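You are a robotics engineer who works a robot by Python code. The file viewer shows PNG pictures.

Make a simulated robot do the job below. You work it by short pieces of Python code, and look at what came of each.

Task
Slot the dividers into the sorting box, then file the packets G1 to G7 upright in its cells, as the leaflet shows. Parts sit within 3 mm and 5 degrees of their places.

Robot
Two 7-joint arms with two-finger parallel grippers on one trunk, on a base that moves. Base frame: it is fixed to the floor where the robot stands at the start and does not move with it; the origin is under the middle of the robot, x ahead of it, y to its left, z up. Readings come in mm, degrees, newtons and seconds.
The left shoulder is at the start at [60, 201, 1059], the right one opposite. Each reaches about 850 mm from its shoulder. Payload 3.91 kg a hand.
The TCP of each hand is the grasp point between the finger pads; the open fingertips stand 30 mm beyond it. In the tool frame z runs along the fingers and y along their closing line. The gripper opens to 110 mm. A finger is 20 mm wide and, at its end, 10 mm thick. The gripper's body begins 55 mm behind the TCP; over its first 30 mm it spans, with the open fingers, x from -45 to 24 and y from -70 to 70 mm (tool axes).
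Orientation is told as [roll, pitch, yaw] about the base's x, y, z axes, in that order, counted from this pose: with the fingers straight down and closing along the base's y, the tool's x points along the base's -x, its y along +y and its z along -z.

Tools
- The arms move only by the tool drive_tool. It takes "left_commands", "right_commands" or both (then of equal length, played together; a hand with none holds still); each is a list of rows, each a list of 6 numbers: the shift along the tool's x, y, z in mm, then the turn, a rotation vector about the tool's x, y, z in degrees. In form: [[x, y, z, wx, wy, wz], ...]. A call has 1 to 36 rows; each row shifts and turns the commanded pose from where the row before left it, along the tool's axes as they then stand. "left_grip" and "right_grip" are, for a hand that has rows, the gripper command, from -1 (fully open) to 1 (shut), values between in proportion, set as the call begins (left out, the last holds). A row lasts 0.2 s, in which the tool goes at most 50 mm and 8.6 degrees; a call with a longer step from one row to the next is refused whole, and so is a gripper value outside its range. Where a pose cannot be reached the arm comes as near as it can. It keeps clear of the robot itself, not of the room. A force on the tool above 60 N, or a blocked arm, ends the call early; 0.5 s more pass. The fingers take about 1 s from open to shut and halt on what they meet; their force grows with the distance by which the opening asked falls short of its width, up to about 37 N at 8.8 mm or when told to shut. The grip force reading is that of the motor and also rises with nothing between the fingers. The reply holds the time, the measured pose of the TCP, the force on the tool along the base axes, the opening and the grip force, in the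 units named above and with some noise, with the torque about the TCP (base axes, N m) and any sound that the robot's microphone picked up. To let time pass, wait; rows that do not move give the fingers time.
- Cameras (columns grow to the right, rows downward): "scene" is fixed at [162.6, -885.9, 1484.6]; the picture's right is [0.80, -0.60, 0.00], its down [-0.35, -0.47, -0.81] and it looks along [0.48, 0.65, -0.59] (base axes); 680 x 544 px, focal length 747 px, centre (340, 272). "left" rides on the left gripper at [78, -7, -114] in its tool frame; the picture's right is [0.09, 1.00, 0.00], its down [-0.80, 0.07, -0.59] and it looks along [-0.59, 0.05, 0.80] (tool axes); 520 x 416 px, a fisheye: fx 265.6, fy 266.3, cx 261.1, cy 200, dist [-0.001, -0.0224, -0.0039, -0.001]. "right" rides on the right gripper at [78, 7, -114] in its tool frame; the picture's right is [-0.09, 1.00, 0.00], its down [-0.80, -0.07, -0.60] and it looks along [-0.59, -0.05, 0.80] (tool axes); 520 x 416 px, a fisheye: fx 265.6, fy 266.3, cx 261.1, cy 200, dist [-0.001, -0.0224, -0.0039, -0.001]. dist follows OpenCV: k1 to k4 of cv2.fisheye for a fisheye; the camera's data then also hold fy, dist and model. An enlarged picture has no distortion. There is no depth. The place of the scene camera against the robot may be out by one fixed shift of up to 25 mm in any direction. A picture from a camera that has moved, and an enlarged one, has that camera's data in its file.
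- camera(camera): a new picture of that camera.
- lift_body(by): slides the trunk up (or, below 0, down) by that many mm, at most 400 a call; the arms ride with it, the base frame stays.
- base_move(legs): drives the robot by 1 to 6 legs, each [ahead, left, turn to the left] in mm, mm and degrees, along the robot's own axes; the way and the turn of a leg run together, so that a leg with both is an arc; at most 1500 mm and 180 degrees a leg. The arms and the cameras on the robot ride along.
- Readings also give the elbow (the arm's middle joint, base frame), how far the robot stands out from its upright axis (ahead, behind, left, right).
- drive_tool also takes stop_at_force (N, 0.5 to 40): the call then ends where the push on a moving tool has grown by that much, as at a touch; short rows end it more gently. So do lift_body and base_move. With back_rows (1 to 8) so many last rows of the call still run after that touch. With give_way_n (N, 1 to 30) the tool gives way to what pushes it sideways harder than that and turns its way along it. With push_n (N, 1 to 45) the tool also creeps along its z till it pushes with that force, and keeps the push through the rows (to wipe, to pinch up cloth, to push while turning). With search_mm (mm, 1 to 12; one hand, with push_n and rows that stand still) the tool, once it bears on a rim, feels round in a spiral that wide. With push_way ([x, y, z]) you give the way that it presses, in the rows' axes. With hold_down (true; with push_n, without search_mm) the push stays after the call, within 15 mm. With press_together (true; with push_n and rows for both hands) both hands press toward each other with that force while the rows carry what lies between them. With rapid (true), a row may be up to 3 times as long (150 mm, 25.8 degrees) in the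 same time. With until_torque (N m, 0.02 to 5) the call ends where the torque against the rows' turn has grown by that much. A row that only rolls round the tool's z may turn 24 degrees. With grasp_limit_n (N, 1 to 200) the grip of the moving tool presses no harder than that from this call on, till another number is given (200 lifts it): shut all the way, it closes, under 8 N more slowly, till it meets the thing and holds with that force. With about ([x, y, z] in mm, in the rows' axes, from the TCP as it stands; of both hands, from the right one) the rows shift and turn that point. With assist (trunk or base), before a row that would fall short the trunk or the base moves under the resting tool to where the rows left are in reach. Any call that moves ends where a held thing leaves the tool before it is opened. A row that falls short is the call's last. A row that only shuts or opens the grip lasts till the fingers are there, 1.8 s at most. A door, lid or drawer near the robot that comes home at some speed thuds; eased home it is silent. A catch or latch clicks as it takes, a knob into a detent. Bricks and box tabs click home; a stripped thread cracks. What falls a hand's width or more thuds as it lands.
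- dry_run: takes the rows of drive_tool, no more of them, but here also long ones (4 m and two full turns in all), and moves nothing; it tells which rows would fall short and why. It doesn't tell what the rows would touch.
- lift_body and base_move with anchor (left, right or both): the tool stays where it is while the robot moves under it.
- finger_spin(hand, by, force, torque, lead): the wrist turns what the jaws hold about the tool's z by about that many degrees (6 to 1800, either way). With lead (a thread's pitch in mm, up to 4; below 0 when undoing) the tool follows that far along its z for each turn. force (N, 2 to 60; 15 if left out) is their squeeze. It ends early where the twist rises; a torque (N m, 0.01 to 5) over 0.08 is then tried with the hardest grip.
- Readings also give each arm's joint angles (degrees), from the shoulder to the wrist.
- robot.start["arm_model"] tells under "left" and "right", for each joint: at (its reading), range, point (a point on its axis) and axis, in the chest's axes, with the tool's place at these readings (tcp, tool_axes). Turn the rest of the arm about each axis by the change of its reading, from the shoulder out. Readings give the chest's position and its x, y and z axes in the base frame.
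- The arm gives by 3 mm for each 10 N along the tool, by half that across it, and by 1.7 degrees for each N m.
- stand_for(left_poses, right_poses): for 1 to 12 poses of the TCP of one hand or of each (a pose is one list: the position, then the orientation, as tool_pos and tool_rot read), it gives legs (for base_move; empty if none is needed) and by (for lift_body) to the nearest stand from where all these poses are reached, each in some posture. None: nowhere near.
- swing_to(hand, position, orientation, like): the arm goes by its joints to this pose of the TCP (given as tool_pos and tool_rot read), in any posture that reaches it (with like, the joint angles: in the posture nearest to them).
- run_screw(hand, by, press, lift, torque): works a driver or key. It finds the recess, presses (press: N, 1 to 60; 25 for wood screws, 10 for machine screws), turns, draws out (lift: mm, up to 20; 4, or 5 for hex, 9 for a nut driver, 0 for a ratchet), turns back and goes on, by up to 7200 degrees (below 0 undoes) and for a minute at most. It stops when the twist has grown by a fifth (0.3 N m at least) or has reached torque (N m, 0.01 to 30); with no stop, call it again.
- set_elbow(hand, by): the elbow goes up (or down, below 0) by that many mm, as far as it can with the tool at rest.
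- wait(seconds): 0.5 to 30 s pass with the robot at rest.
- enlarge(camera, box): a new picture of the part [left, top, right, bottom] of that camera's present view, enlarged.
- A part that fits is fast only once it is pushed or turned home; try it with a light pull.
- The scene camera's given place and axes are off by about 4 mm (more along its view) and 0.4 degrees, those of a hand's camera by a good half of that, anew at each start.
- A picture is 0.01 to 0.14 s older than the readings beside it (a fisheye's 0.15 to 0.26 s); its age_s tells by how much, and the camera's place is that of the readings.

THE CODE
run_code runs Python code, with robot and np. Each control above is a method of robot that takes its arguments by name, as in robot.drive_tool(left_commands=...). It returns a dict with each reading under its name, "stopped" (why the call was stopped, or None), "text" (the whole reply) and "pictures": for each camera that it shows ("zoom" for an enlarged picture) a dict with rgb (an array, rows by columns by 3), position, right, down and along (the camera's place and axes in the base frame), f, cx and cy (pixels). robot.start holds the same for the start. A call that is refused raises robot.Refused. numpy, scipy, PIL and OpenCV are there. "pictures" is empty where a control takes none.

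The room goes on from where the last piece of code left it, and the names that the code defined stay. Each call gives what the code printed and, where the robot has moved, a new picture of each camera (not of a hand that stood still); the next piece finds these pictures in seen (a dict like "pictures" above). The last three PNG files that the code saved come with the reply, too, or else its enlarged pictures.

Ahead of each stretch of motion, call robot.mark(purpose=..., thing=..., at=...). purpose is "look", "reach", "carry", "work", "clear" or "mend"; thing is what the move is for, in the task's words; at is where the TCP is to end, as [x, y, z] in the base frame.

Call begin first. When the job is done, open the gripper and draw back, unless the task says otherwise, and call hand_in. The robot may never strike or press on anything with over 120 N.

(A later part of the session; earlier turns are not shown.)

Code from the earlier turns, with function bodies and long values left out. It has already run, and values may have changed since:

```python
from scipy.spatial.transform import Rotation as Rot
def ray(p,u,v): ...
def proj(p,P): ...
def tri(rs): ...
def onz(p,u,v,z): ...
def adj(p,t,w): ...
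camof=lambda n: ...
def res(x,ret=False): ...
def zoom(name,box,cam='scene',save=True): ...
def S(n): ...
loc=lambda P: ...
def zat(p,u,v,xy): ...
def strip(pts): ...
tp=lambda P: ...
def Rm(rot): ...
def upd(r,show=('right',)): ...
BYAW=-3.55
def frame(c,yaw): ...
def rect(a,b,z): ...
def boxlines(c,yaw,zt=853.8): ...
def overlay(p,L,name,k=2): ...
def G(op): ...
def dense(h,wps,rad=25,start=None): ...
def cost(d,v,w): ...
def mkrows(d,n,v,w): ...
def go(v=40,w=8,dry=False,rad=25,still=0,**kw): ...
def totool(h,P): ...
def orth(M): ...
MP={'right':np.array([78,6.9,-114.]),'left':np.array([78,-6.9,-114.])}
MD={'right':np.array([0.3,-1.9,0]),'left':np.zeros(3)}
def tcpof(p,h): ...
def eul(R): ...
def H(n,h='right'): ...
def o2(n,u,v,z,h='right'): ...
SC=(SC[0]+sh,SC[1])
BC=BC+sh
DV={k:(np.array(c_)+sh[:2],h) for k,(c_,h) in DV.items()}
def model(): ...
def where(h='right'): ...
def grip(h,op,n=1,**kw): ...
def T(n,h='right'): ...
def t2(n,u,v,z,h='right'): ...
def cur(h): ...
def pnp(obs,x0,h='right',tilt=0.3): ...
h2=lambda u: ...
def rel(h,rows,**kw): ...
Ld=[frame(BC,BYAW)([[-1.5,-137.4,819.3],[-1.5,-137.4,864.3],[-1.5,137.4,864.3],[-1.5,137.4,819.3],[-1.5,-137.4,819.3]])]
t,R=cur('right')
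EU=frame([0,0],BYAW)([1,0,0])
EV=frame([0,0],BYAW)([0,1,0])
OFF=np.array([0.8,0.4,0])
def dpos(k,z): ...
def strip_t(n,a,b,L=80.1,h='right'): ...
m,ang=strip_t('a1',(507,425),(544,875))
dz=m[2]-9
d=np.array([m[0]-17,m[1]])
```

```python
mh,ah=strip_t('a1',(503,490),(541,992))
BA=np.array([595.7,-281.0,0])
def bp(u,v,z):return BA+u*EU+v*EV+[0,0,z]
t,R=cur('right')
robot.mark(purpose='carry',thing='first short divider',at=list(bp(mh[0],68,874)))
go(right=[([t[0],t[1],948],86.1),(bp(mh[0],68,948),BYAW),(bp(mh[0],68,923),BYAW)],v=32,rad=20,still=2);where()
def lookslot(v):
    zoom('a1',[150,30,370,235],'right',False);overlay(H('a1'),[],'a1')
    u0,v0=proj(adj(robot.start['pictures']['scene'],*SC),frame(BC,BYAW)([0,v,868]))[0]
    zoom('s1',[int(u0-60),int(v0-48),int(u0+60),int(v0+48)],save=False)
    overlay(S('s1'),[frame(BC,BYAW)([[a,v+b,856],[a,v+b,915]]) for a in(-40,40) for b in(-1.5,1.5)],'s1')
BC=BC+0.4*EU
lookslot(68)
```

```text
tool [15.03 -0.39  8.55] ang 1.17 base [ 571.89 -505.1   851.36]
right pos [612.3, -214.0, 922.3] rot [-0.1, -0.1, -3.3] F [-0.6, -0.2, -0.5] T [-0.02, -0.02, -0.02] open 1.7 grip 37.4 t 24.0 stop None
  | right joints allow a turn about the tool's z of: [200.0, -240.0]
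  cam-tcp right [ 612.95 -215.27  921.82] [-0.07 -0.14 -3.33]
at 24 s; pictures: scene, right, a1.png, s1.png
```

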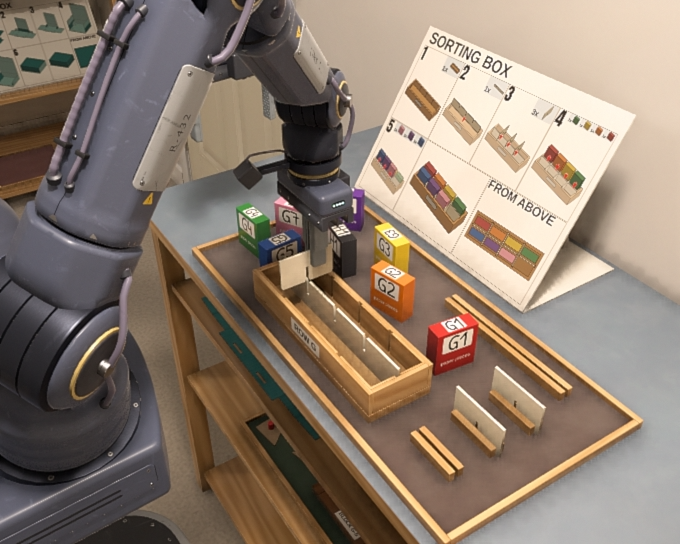

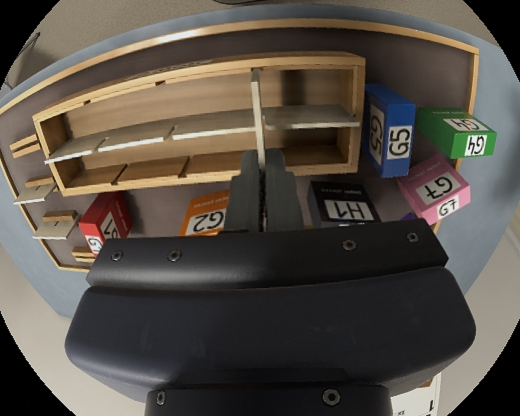

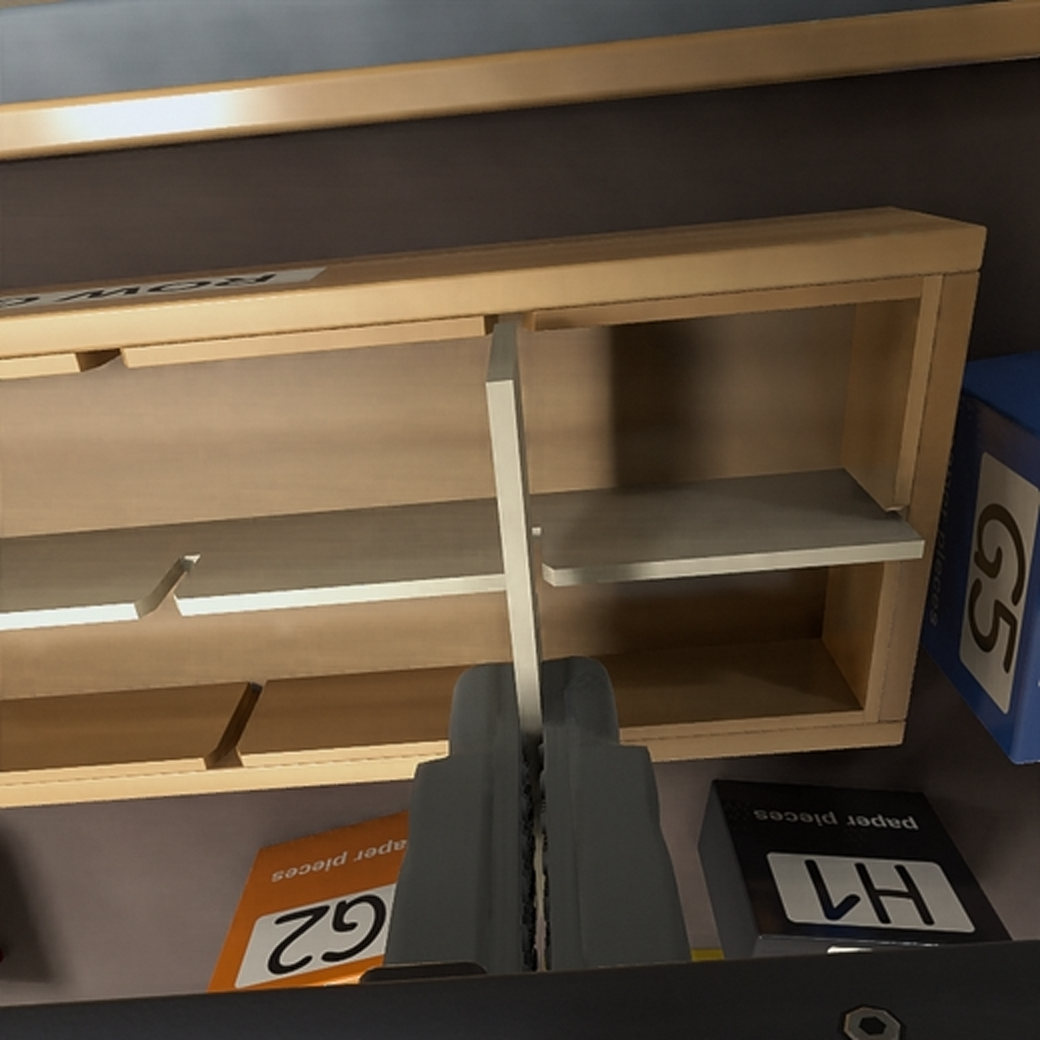

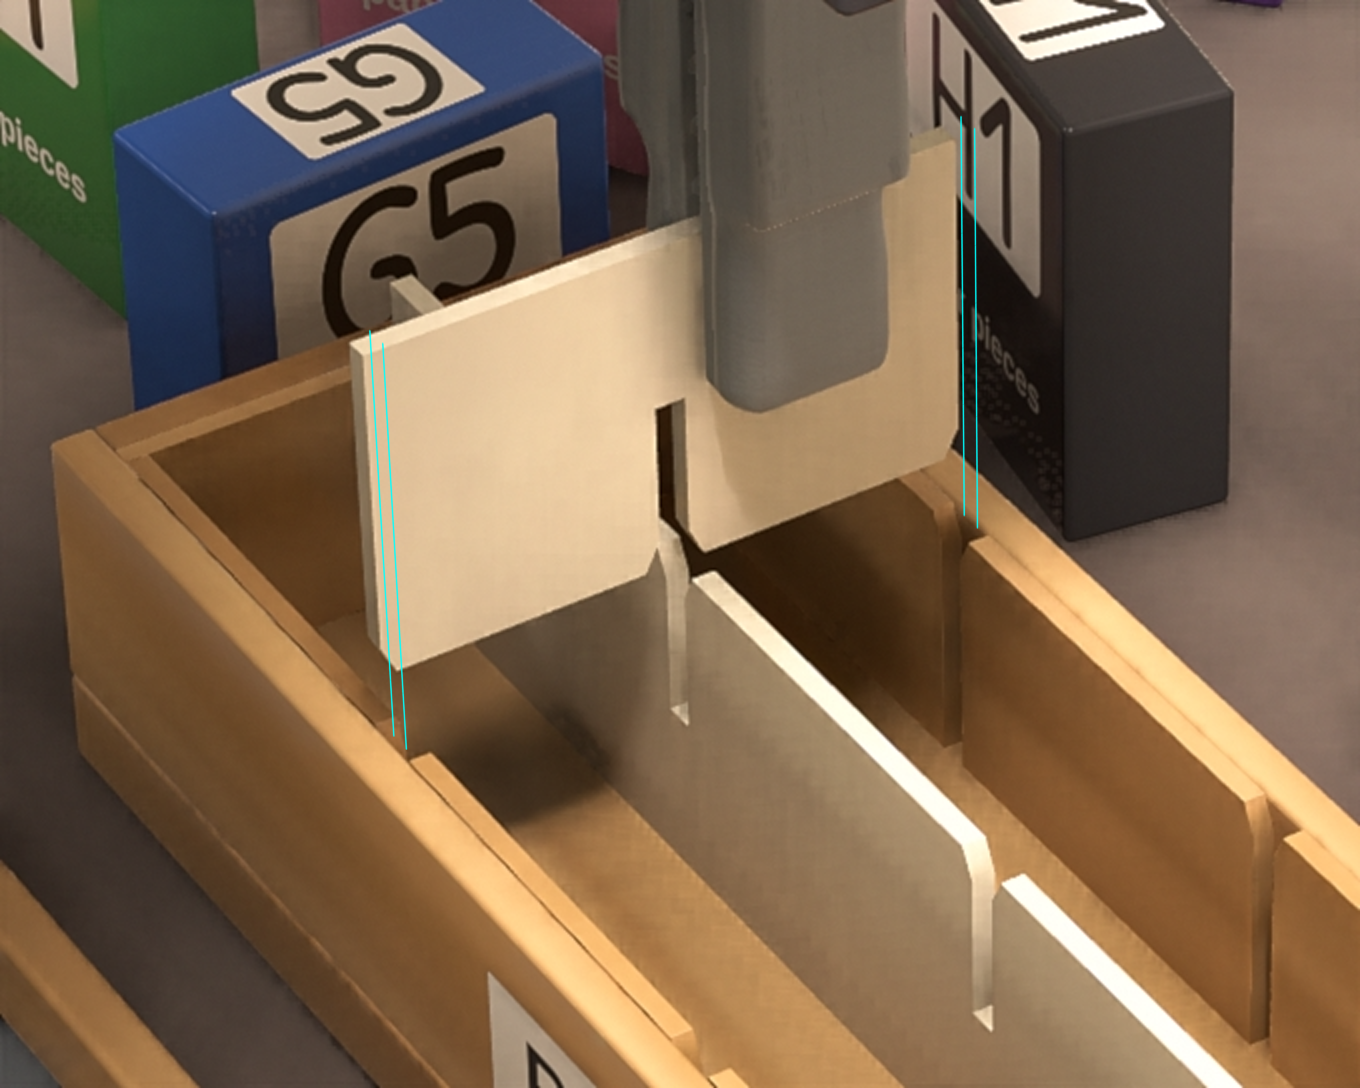

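```python
def slotfit(pts,v0):
    obs=[('a1',a,b,[-u,v-v0,0]) for a,b,u,v in pts];x=pnp(obs,[15,0,66,0,0,0],tilt=0.15);t,R=cur('right');print('box centre',t+R@x[:3]-v0*EV);return x
x=slotfit([(986,226,-46.6,143.6),(902,745,46.6,143.6),(920,298,-37.7,134.6),(864,710,37.7,134.6),(485,334,-37.7,63.9),(535,330,-37.7,72.1),(80,372,-37.7,-4.1),(127,367,-37.7,4.1),(207,759,37.7,-4.1),(239,756,37.7,4.1)],68)
print(t2('a1',499,380,8.6),t2('a1',508,322,50),t2('a1',530,730,8.6))
```

```text
pose [13.03 -0.3  67.4   0.11 -0.04  0.42] res [ 1.79 -0.23 -0.46  0.04  0.16 -1.97 -0.5   0.75 -1.06  1.47 -1.37  0.98  0.6  -0.05  1.42  0.62 -3.5  -1.04  2.4  -0.75  1.1  -0.36]
box centre [ 595.86 -282.77  854.39]
[55.02  0.12  8.6 ] [54.87  0.52 50.  ] [ 9.45 -0.24  8.6 ]
at 24 s; pictures: none, as the robot has not moved
```

```python
rel('right',[[-1.2,-0.3,3]]+[[0,0,5]]*8+[[0,0,2]]*5,stop_at_force=7);where();lookslot(68)
```

```text
right pos [615.1, -215.7, 874.0] rot [-0.1, -0.1, -3.3] F [1.6, -0.2, 2.0] T [-0.02, -0.01, 0.0] open 1.7 grip 37.2 t 27.4 stop stopped in row 14 (right hand): the force on the tool changed by as much as was asked; the commanded pose now lies on the row's line, as far along as the tool got
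  | right joints allow a turn about the tool's z of: [200.0, -240.0]
  | stopped in row 14 (right hand): the force on the tool changed by as much as was asked; the commanded pose now lies on the row's line, as far along as the tool got
  cam-tcp right [ 615.05 -215.72  874.18] [-0.05 -0.11 -3.29]
at 27 s; pictures: scene, right, a1.png, s1.png
```

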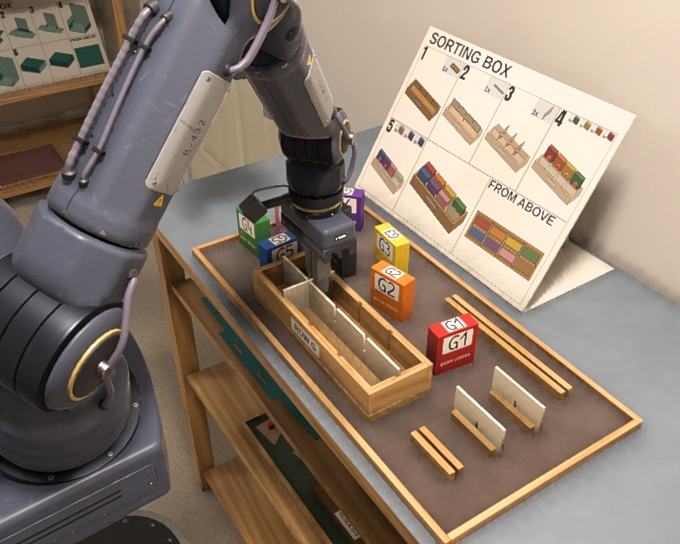

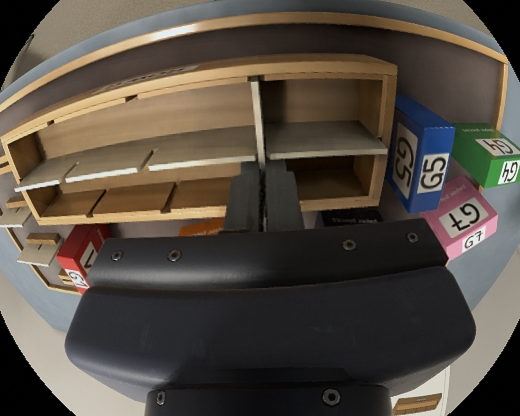

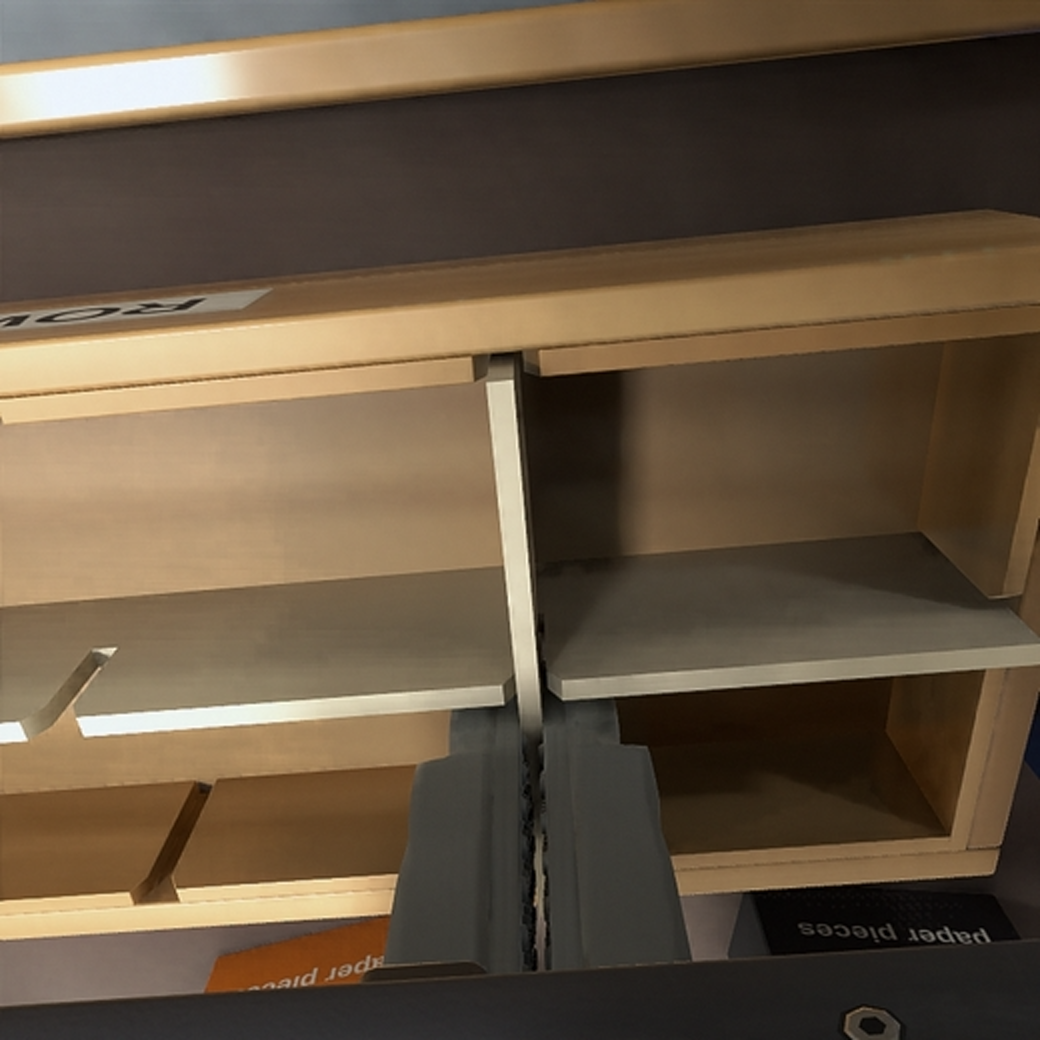

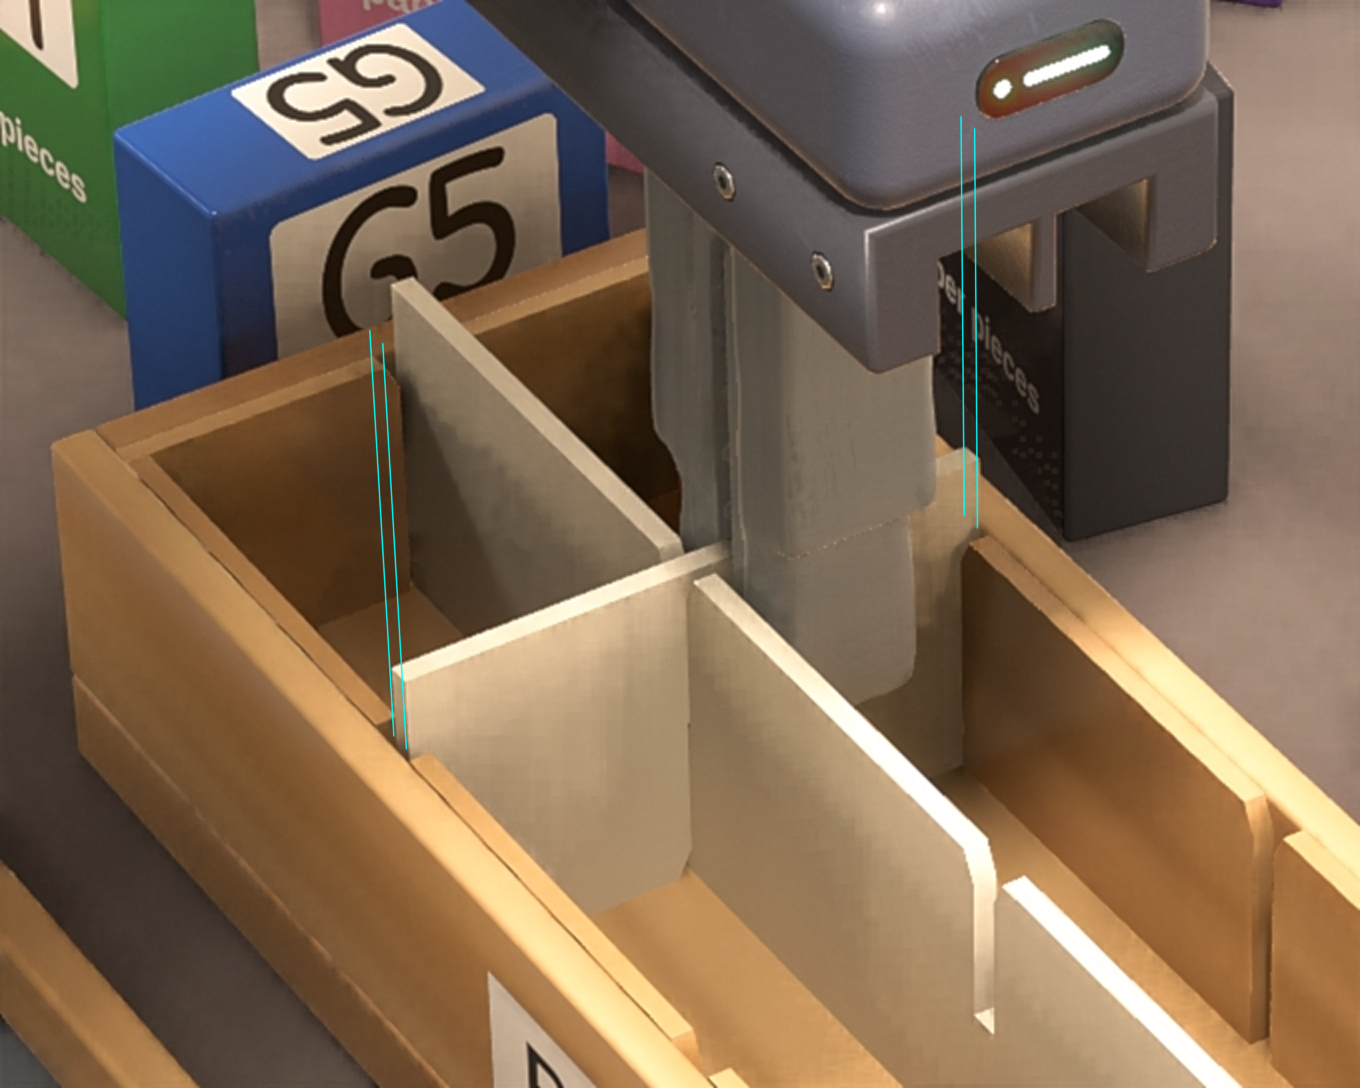

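```python
OFF=np.array([1.6,0.0,0])
def next_div(prev,k,name):
    t,R=cur('right')
    robot.mark(purpose='clear',thing=prev,at=[t[0],t[1],928]);grip('right',22)
    t,R=cur('right')
    robot.mark(purpose='reach',thing=name,at=list(dpos(k,860)))
    go(right=[([t[0],t[1],930],BYAW),(dpos(k,930),86.3),(dpos(k,892),86.3)],v=35,rad=20,still=2);where()
    zoom('a1',[170,0,350,230],'right',False);overlay(H('a1'),[],'a1')
next_div('first short divider','D2','second short divider')
```

```text
right pos [614.5, -212.8, 874.6] rot [-0.1, 0.0, -3.3] F [0.0, 0.5, -0.1] T [0.0, -0.02, 0.01] open 21.9 grip 0.0 t 28.1 stop None
  | right joints allow a turn about the tool's z of: [200.0, -240.0]
right pos [632.4, -495.4, 892.2] rot [0.3, -0.1, 85.8] F [0.8, 0.0, -0.4] T [0.02, 0.0, -0.01] open 21.9 grip 0.0 t 32.0 stop None
  | right joints allow a turn about the tool's z of: [330.0, -100.0]
  cam-tcp right [ 631.76 -495.62  892.17] [ 0.25 -0.11 85.83]
at 32 s; pictures: scene, right, a1.png
```

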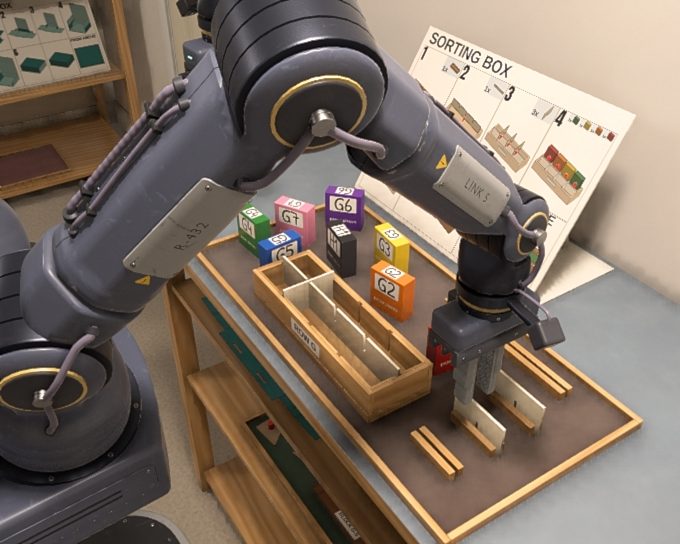

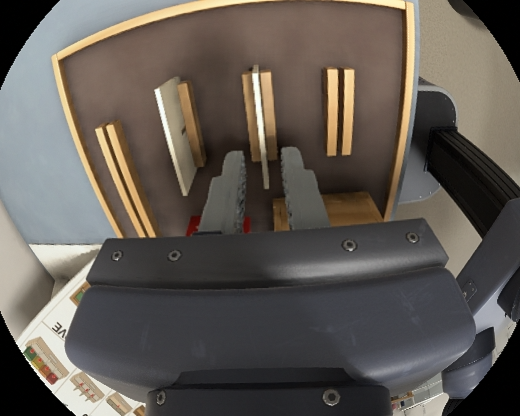

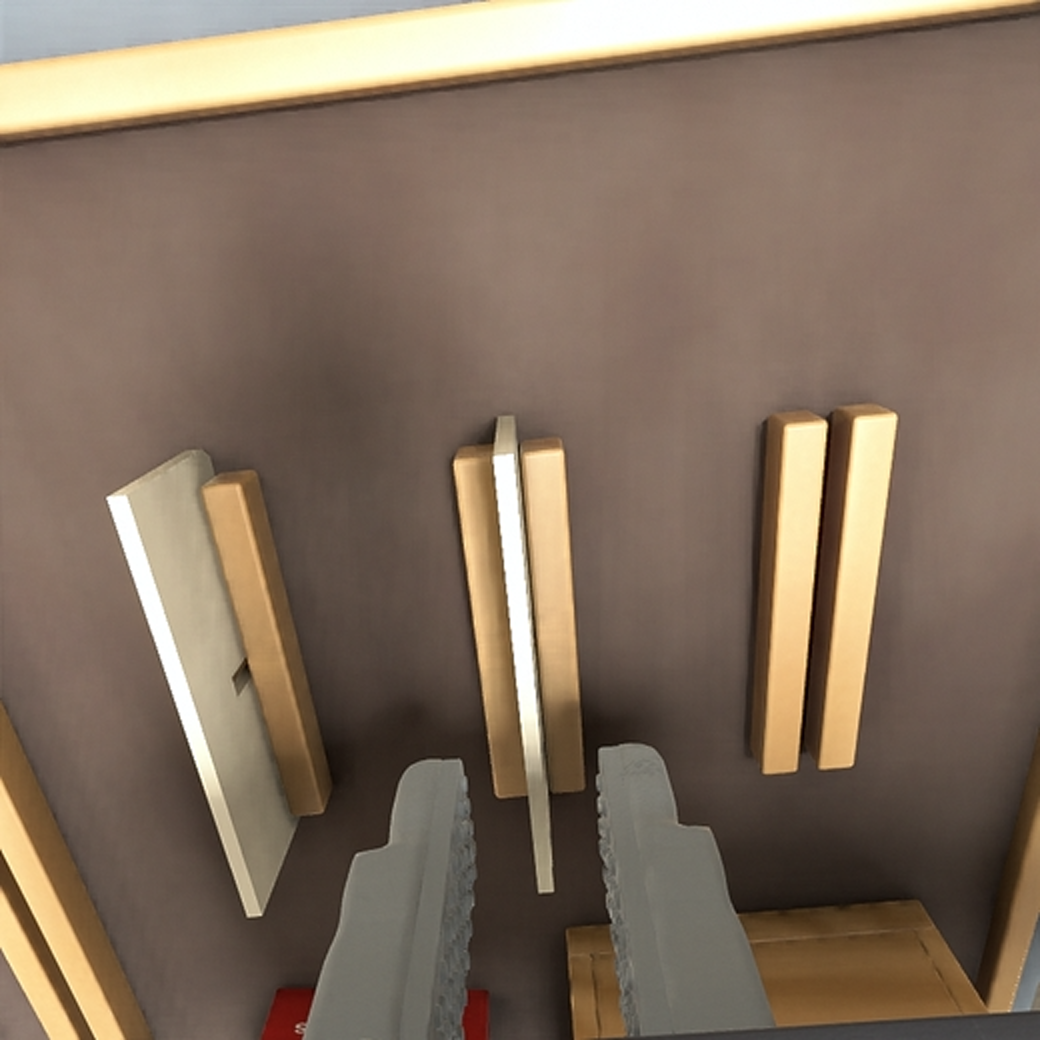

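```python
def take_div(a,b,v,name):
    m,ang=strip_t('a1',a,b)
    t,R=cur('right');e=eul(R)
    w=np.degrees(Rot.from_matrix(R.T@Rm([0,0,e[2]])).as_rotvec())*0.7
    dz=m[2]-9;d=np.array([m[0]-17,m[1]])
    rel('right',[[d[0]*.6,d[1]*.6,dz*.2,w[0],w[1],ang-0.3],[d[0]*.4,d[1]*.4,dz*.4],[0,0,dz*.3],[0,0,dz*.1]]);t1,_=cur('right')
    r=grip('right',0);t,R=cur('right');t=(t+t1)/2
    assert 0.8<r['right_opening']<4
    robot.mark(purpose='carry',thing=name,at=list(bp(17,v,874)))
    go(right=[([t[0],t[1],948],eul(R)[2]),(bp(17.5,v,948),BYAW),(bp(17.5,v,923),BYAW)],v=32,rad=20,still=2);where();lookslot(v)
BA=np.array([595.8,-281.6,0])
take_div((503,455),(546,892),0,'second short divider')
```

```text
tool [13.63 -0.13 41.41] ang -0.37 base [ 630.73 -509.13  850.74]
right pos [632.2, -493.3, 859.0] rot [-0.1, 0.2, 86.7] F [-0.6, -0.2, 0.1] T [-0.01, 0.03, 0.02] open 21.9 grip 0.0 t 33.1 stop None
  | right joints allow a turn about the tool's z of: [330.0, -110.0]
right pos [633.0, -493.4, 859.2] rot [0.0, 0.2, 86.7] F [-0.4, -0.4, 0.7] T [-0.01, -0.02, 0.0] open 1.9 grip 36.7 t 33.9 stop None
  | right joints allow a turn about the tool's z of: [330.0, -110.0]
right pos [613.7, -281.9, 923.3] rot [0.0, -0.2, -3.5] F [0.7, 0.3, 0.2] T [0.01, 0.01, -0.01] open 1.9 grip 36.9 t 38.0 stop None
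  | right joints allow a turn about the tool's z of: [210.0, -230.0]
  cam-tcp right [ 613.75 -282.07  923.08] [ 0.08 -0.24 -3.45]
at 38 s; pictures: scene, right, a1.png, s1.png
```

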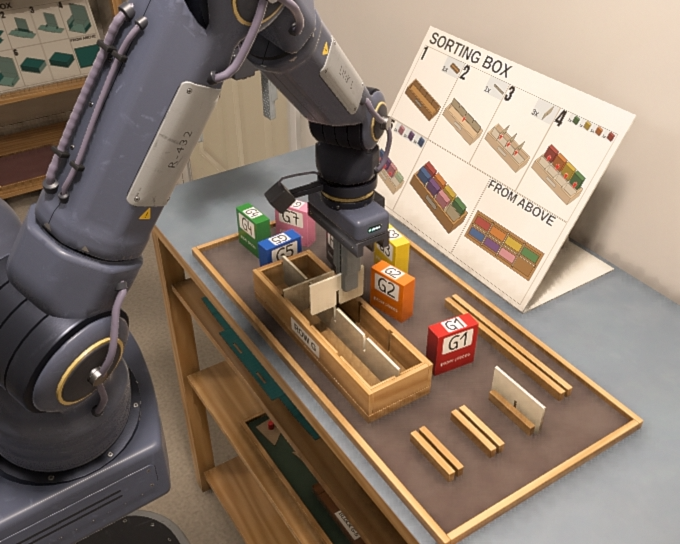

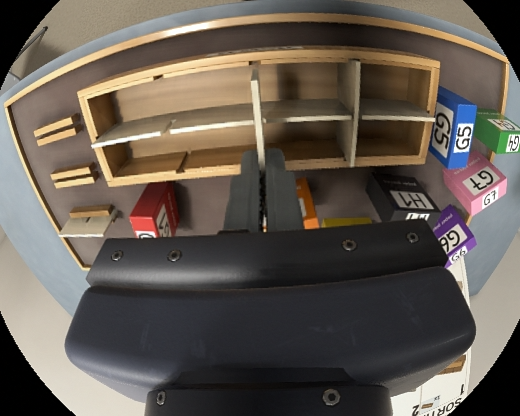

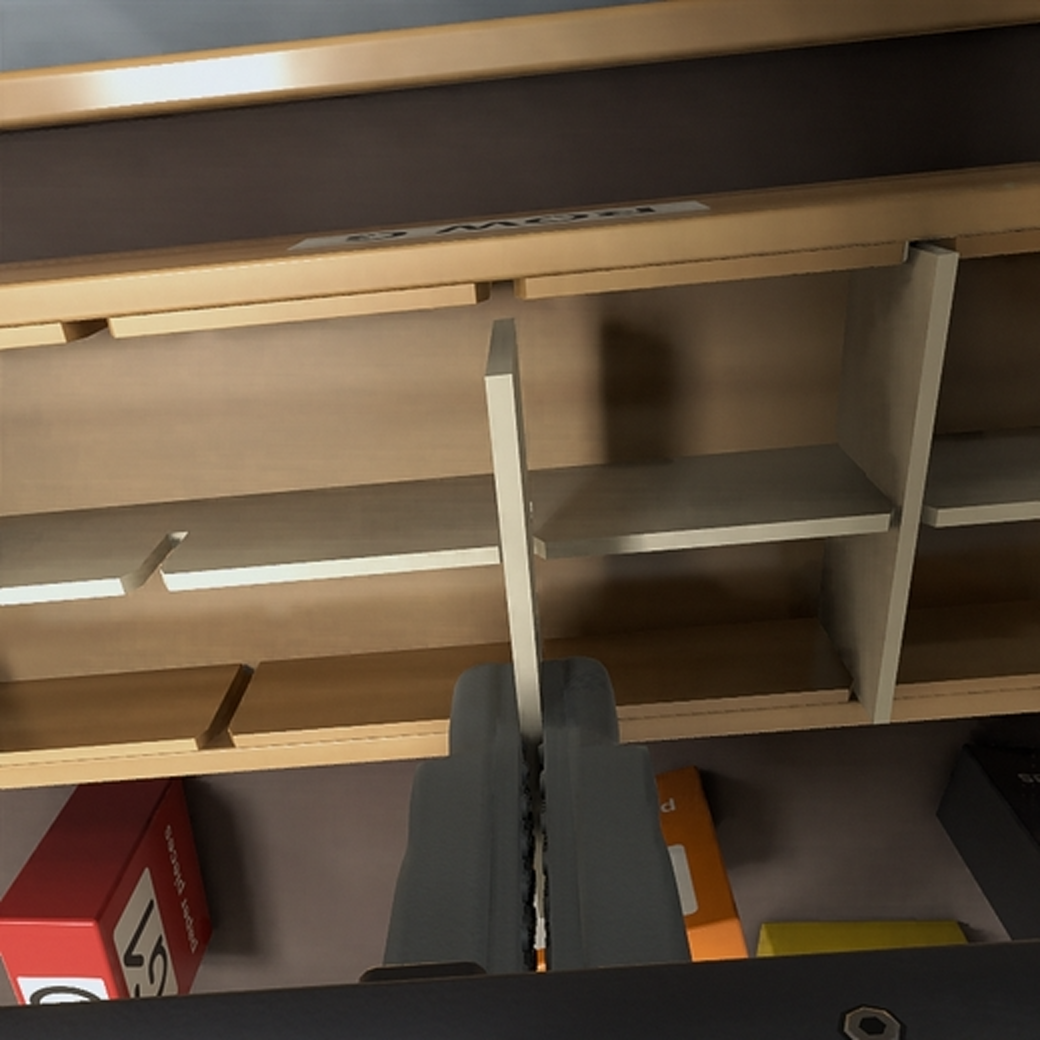

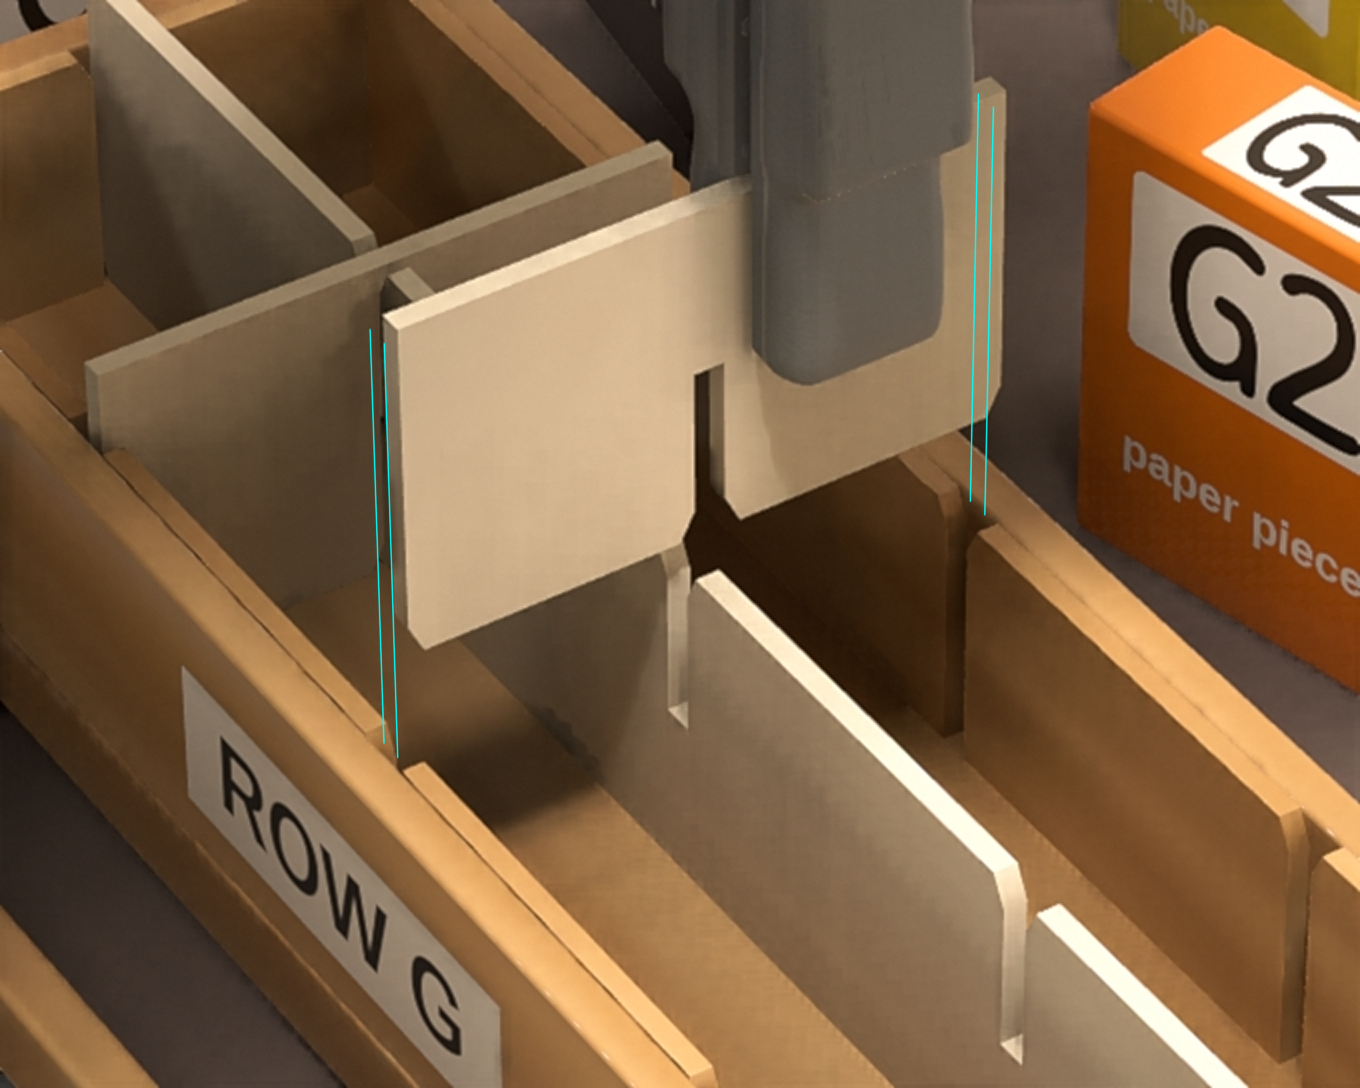

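```python
x=slotfit([(476,301,-37.7,-4.1),(526,298,-37.7,4.1),(68,342,-37.7,-72.1),(114,337,-37.7,-63.9),(902,263,-37.7,63.9),(197,738,37.7,-72.1),(230,735,37.7,-63.9),(847,688,37.7,63.9)],0)
print(t2('a1',498,375,7.8),t2('a1',505,319,49.5),t2('a1',530,730,7.8))
def sv(n,a,b,v):
    o,d=ray(S(n),h2(a),h2(b));k=(v-(o-BC)@EV)/(d@EV);P=o+k*d;return np.array([(P-BC)@EU,v,P[2]])
print(sv('s1',399,327,-1.5-x[1]),sv('s1',1004,93,-1.5-x[1]),sv('s1',99,374,66.5),sv('s1',671,155,66.5))
```

```text
pose [17.83 -1.1  67.99  0.06  0.03  0.3 ] res [-0.64  1.6  -0.24 -0.16 -1.16 -0.89  1.23 -0.46 -1.08 -0.52 -2.17 -0.44  3.08 -0.27  1.52  1.2   0.6   0.3 ]
box centre [ 596.17 -282.02  855.01]
[55.69  0.1   7.8 ] [55.37  0.13 49.5 ] [ 9.9 -0.2  7.8]
[-37.39  -0.4  915.41] [ 42.25  -0.4  915.35] [-39.56  66.5  866.19] [ 40.08  66.5  866.14]
at 38 s; pictures: none, as the robot has not moved
```

```python
rel('right',[[2.7,-1.1,4]]+[[0,0,5]]*8+[[0,0,2]]*5,stop_at_force=7);where();lookslot(0)
```

```text
right pos [609.1, -281.4, 872.8] rot [0.0, -0.2, -3.3] F [1.7, 0.2, 0.4] T [0.03, -0.03, 0.0] open 1.9 grip 37.4 t 41.6 stop stopped in row 14 (right hand): the force on the tool changed by as much as was asked; the commanded pose now lies on the row's line, as far along as the tool got
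  | right joints allow a turn about the tool's z of: [210.0, -240.0]
  | stopped in row 14 (right hand): the force on the tool changed by as much as was asked; the commanded pose now lies on the row's line, as far along as the tool got
  cam-tcp right [ 609.18 -281.84  873.32] [ 0.05 -0.23 -3.36]
at 42 s; pictures: scene, right, a1.png, s1.png
```

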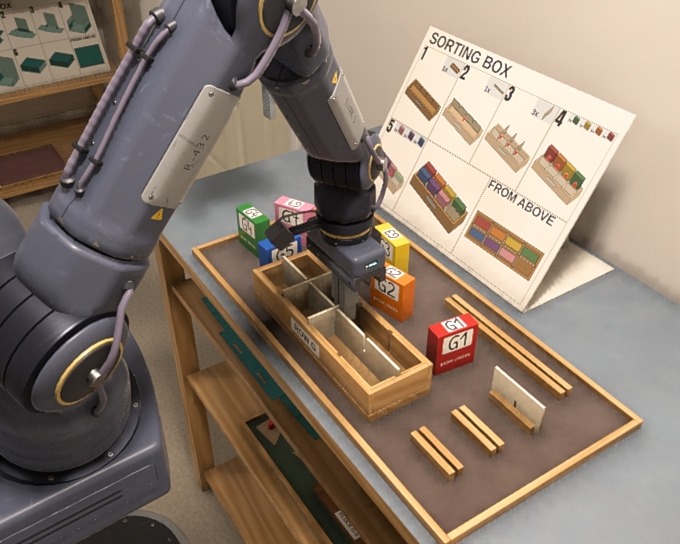

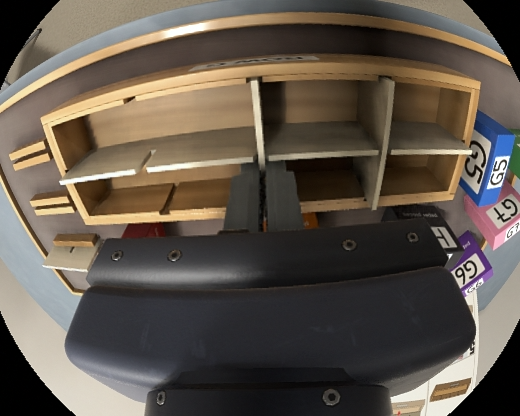

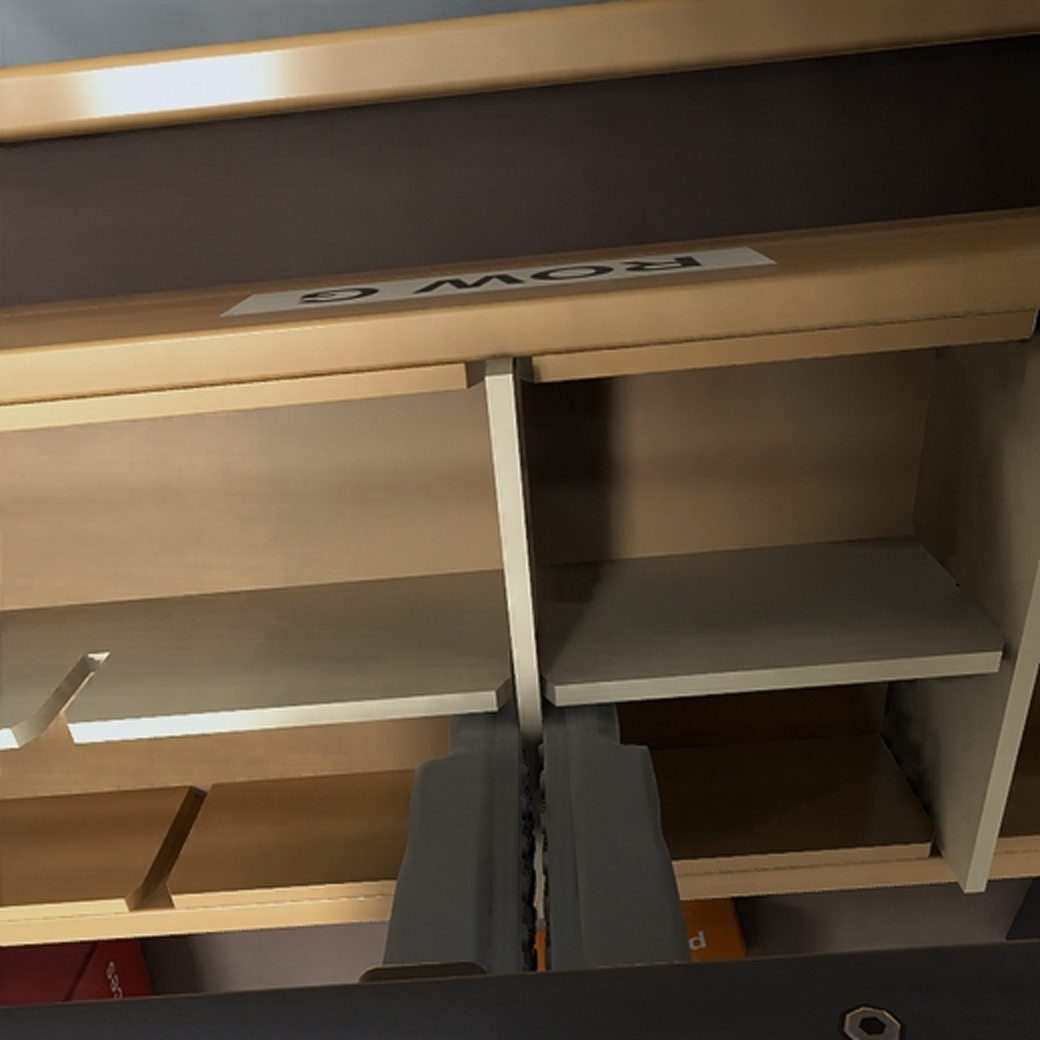

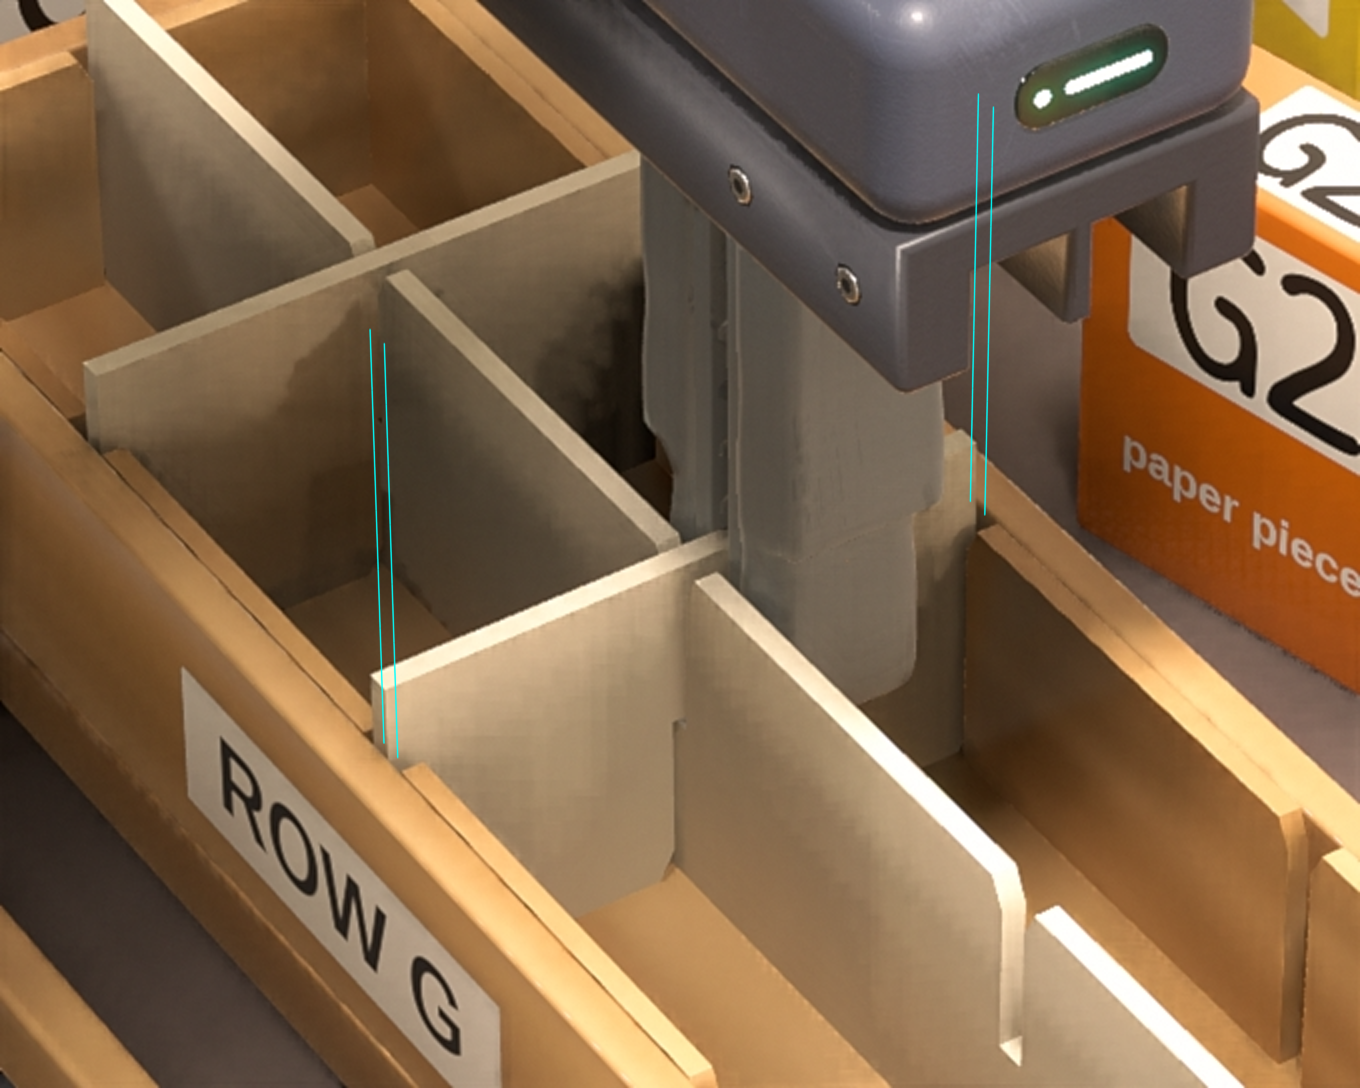

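```python
OFF=np.array([1.3,1.2,0]);next_div('second short divider','D3','third short divider')
```

```text
right pos [608.9, -281.5, 872.4] rot [0.0, -0.1, -3.3] F [-0.3, -1.0, 0.2] T [-0.03, 0.0, 0.03] open 22.0 grip 0.0 t 42.5 stop None
  | right joints allow a turn about the tool's z of: [210.0, -240.0]
right pos [692.1, -497.2, 892.0] rot [0.3, -0.1, 86.3] F [0.5, -0.4, 0.4] T [0.0, 0.02, -0.02] open 22.0 grip 0.1 t 46.4 stop None
  | right joints allow a turn about the tool's z of: [310.0, -100.0]
  cam-tcp right [ 692.58 -497.19  892.13] [ 0.34 -0.12 86.27]
at 46 s; pictures: scene, right, a1.png
```

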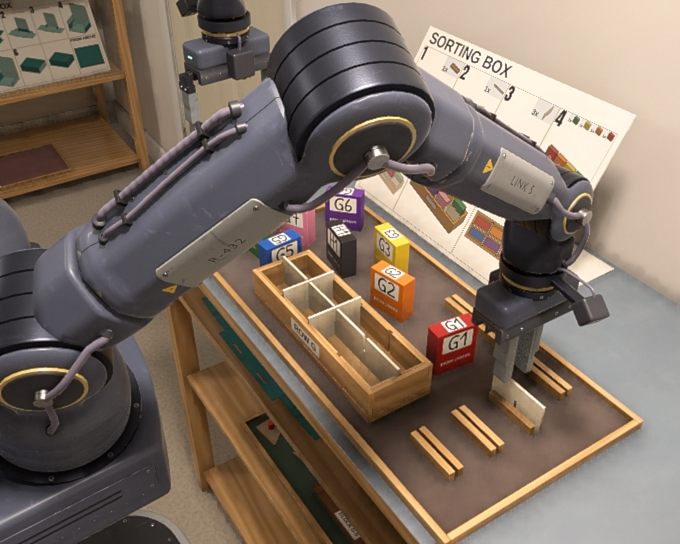

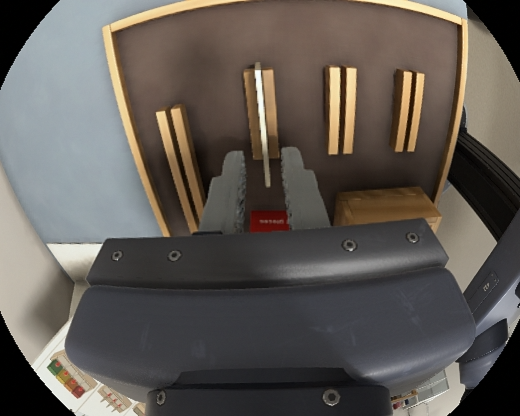

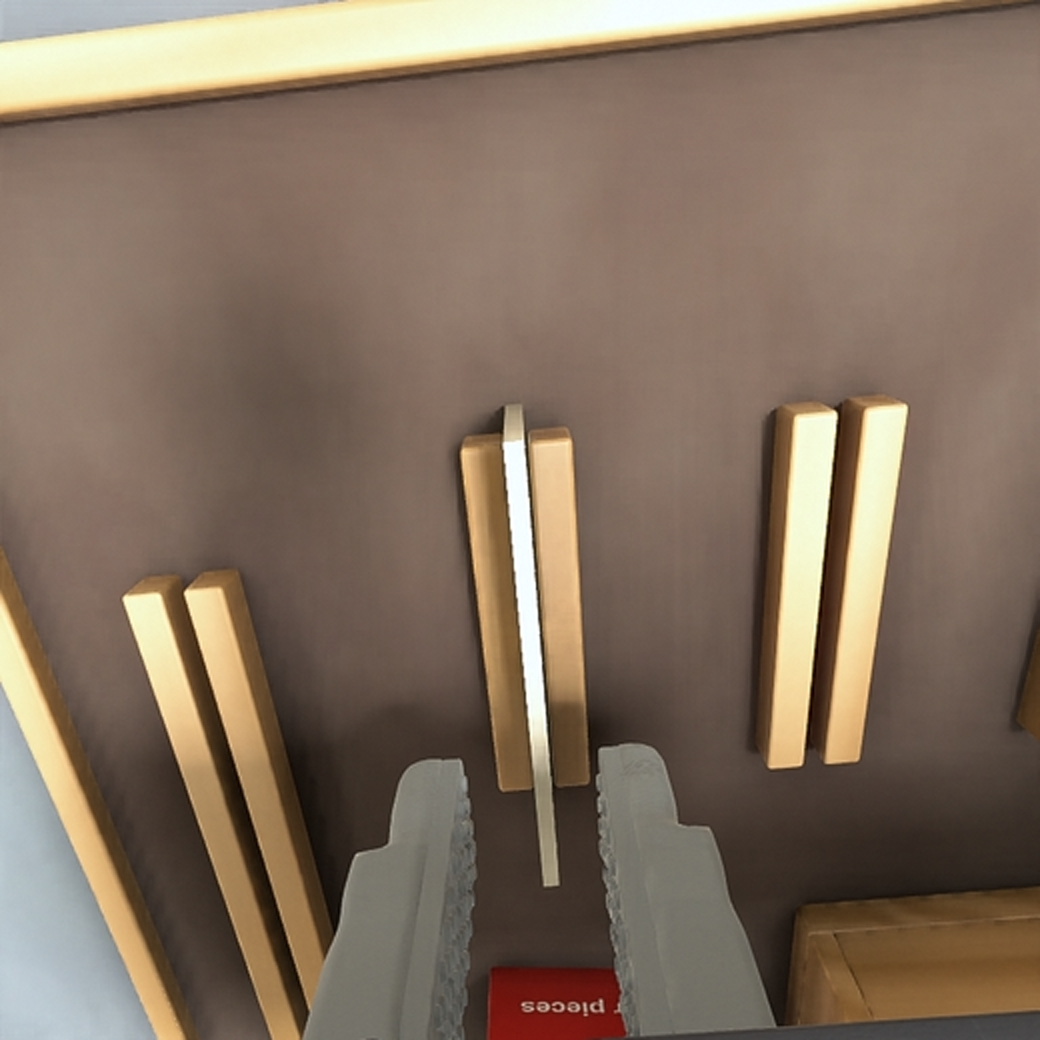

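```python
BA=np.array([594.3,-281.6,0]);take_div((514,441),(551,885),-68,'third short divider');BA=np.array([595.6,-281.6,0])
```

```text
tool [15.41  1.36 41.16] ang 0.14 base [ 689.97 -512.37  850.95]
right pos [691.8, -495.9, 859.7] rot [0.0, 0.2, 86.3] F [-0.2, -0.9, 0.0] T [0.03, 0.01, 0.02] open 22.0 grip 0.1 t 47.5 stop None
  | right joints allow a turn about the tool's z of: [310.0, -100.0]
right pos [691.9, -495.8, 859.8] rot [0.0, 0.1, 86.3] F [-0.3, -0.1, -0.4] T [0.02, -0.04, 0.03] open 2.0 grip 37.4 t 48.3 stop None
  | right joints allow a turn about the tool's z of: [310.0, -100.0]
right pos [605.7, -350.4, 923.5] rot [0.2, -0.1, -3.6] F [-0.5, -0.5, 0.2] T [0.0, -0.01, 0.03] open 2.0 grip 37.0 t 52.2 stop None
  | right joints allow a turn about the tool's z of: [220.0, -220.0]
  cam-tcp right [ 606.57 -350.35  923.05] [ 0.18 -0.13 -3.6 ]
at 52 s; pictures: scene, right, a1.png, s1.png
```

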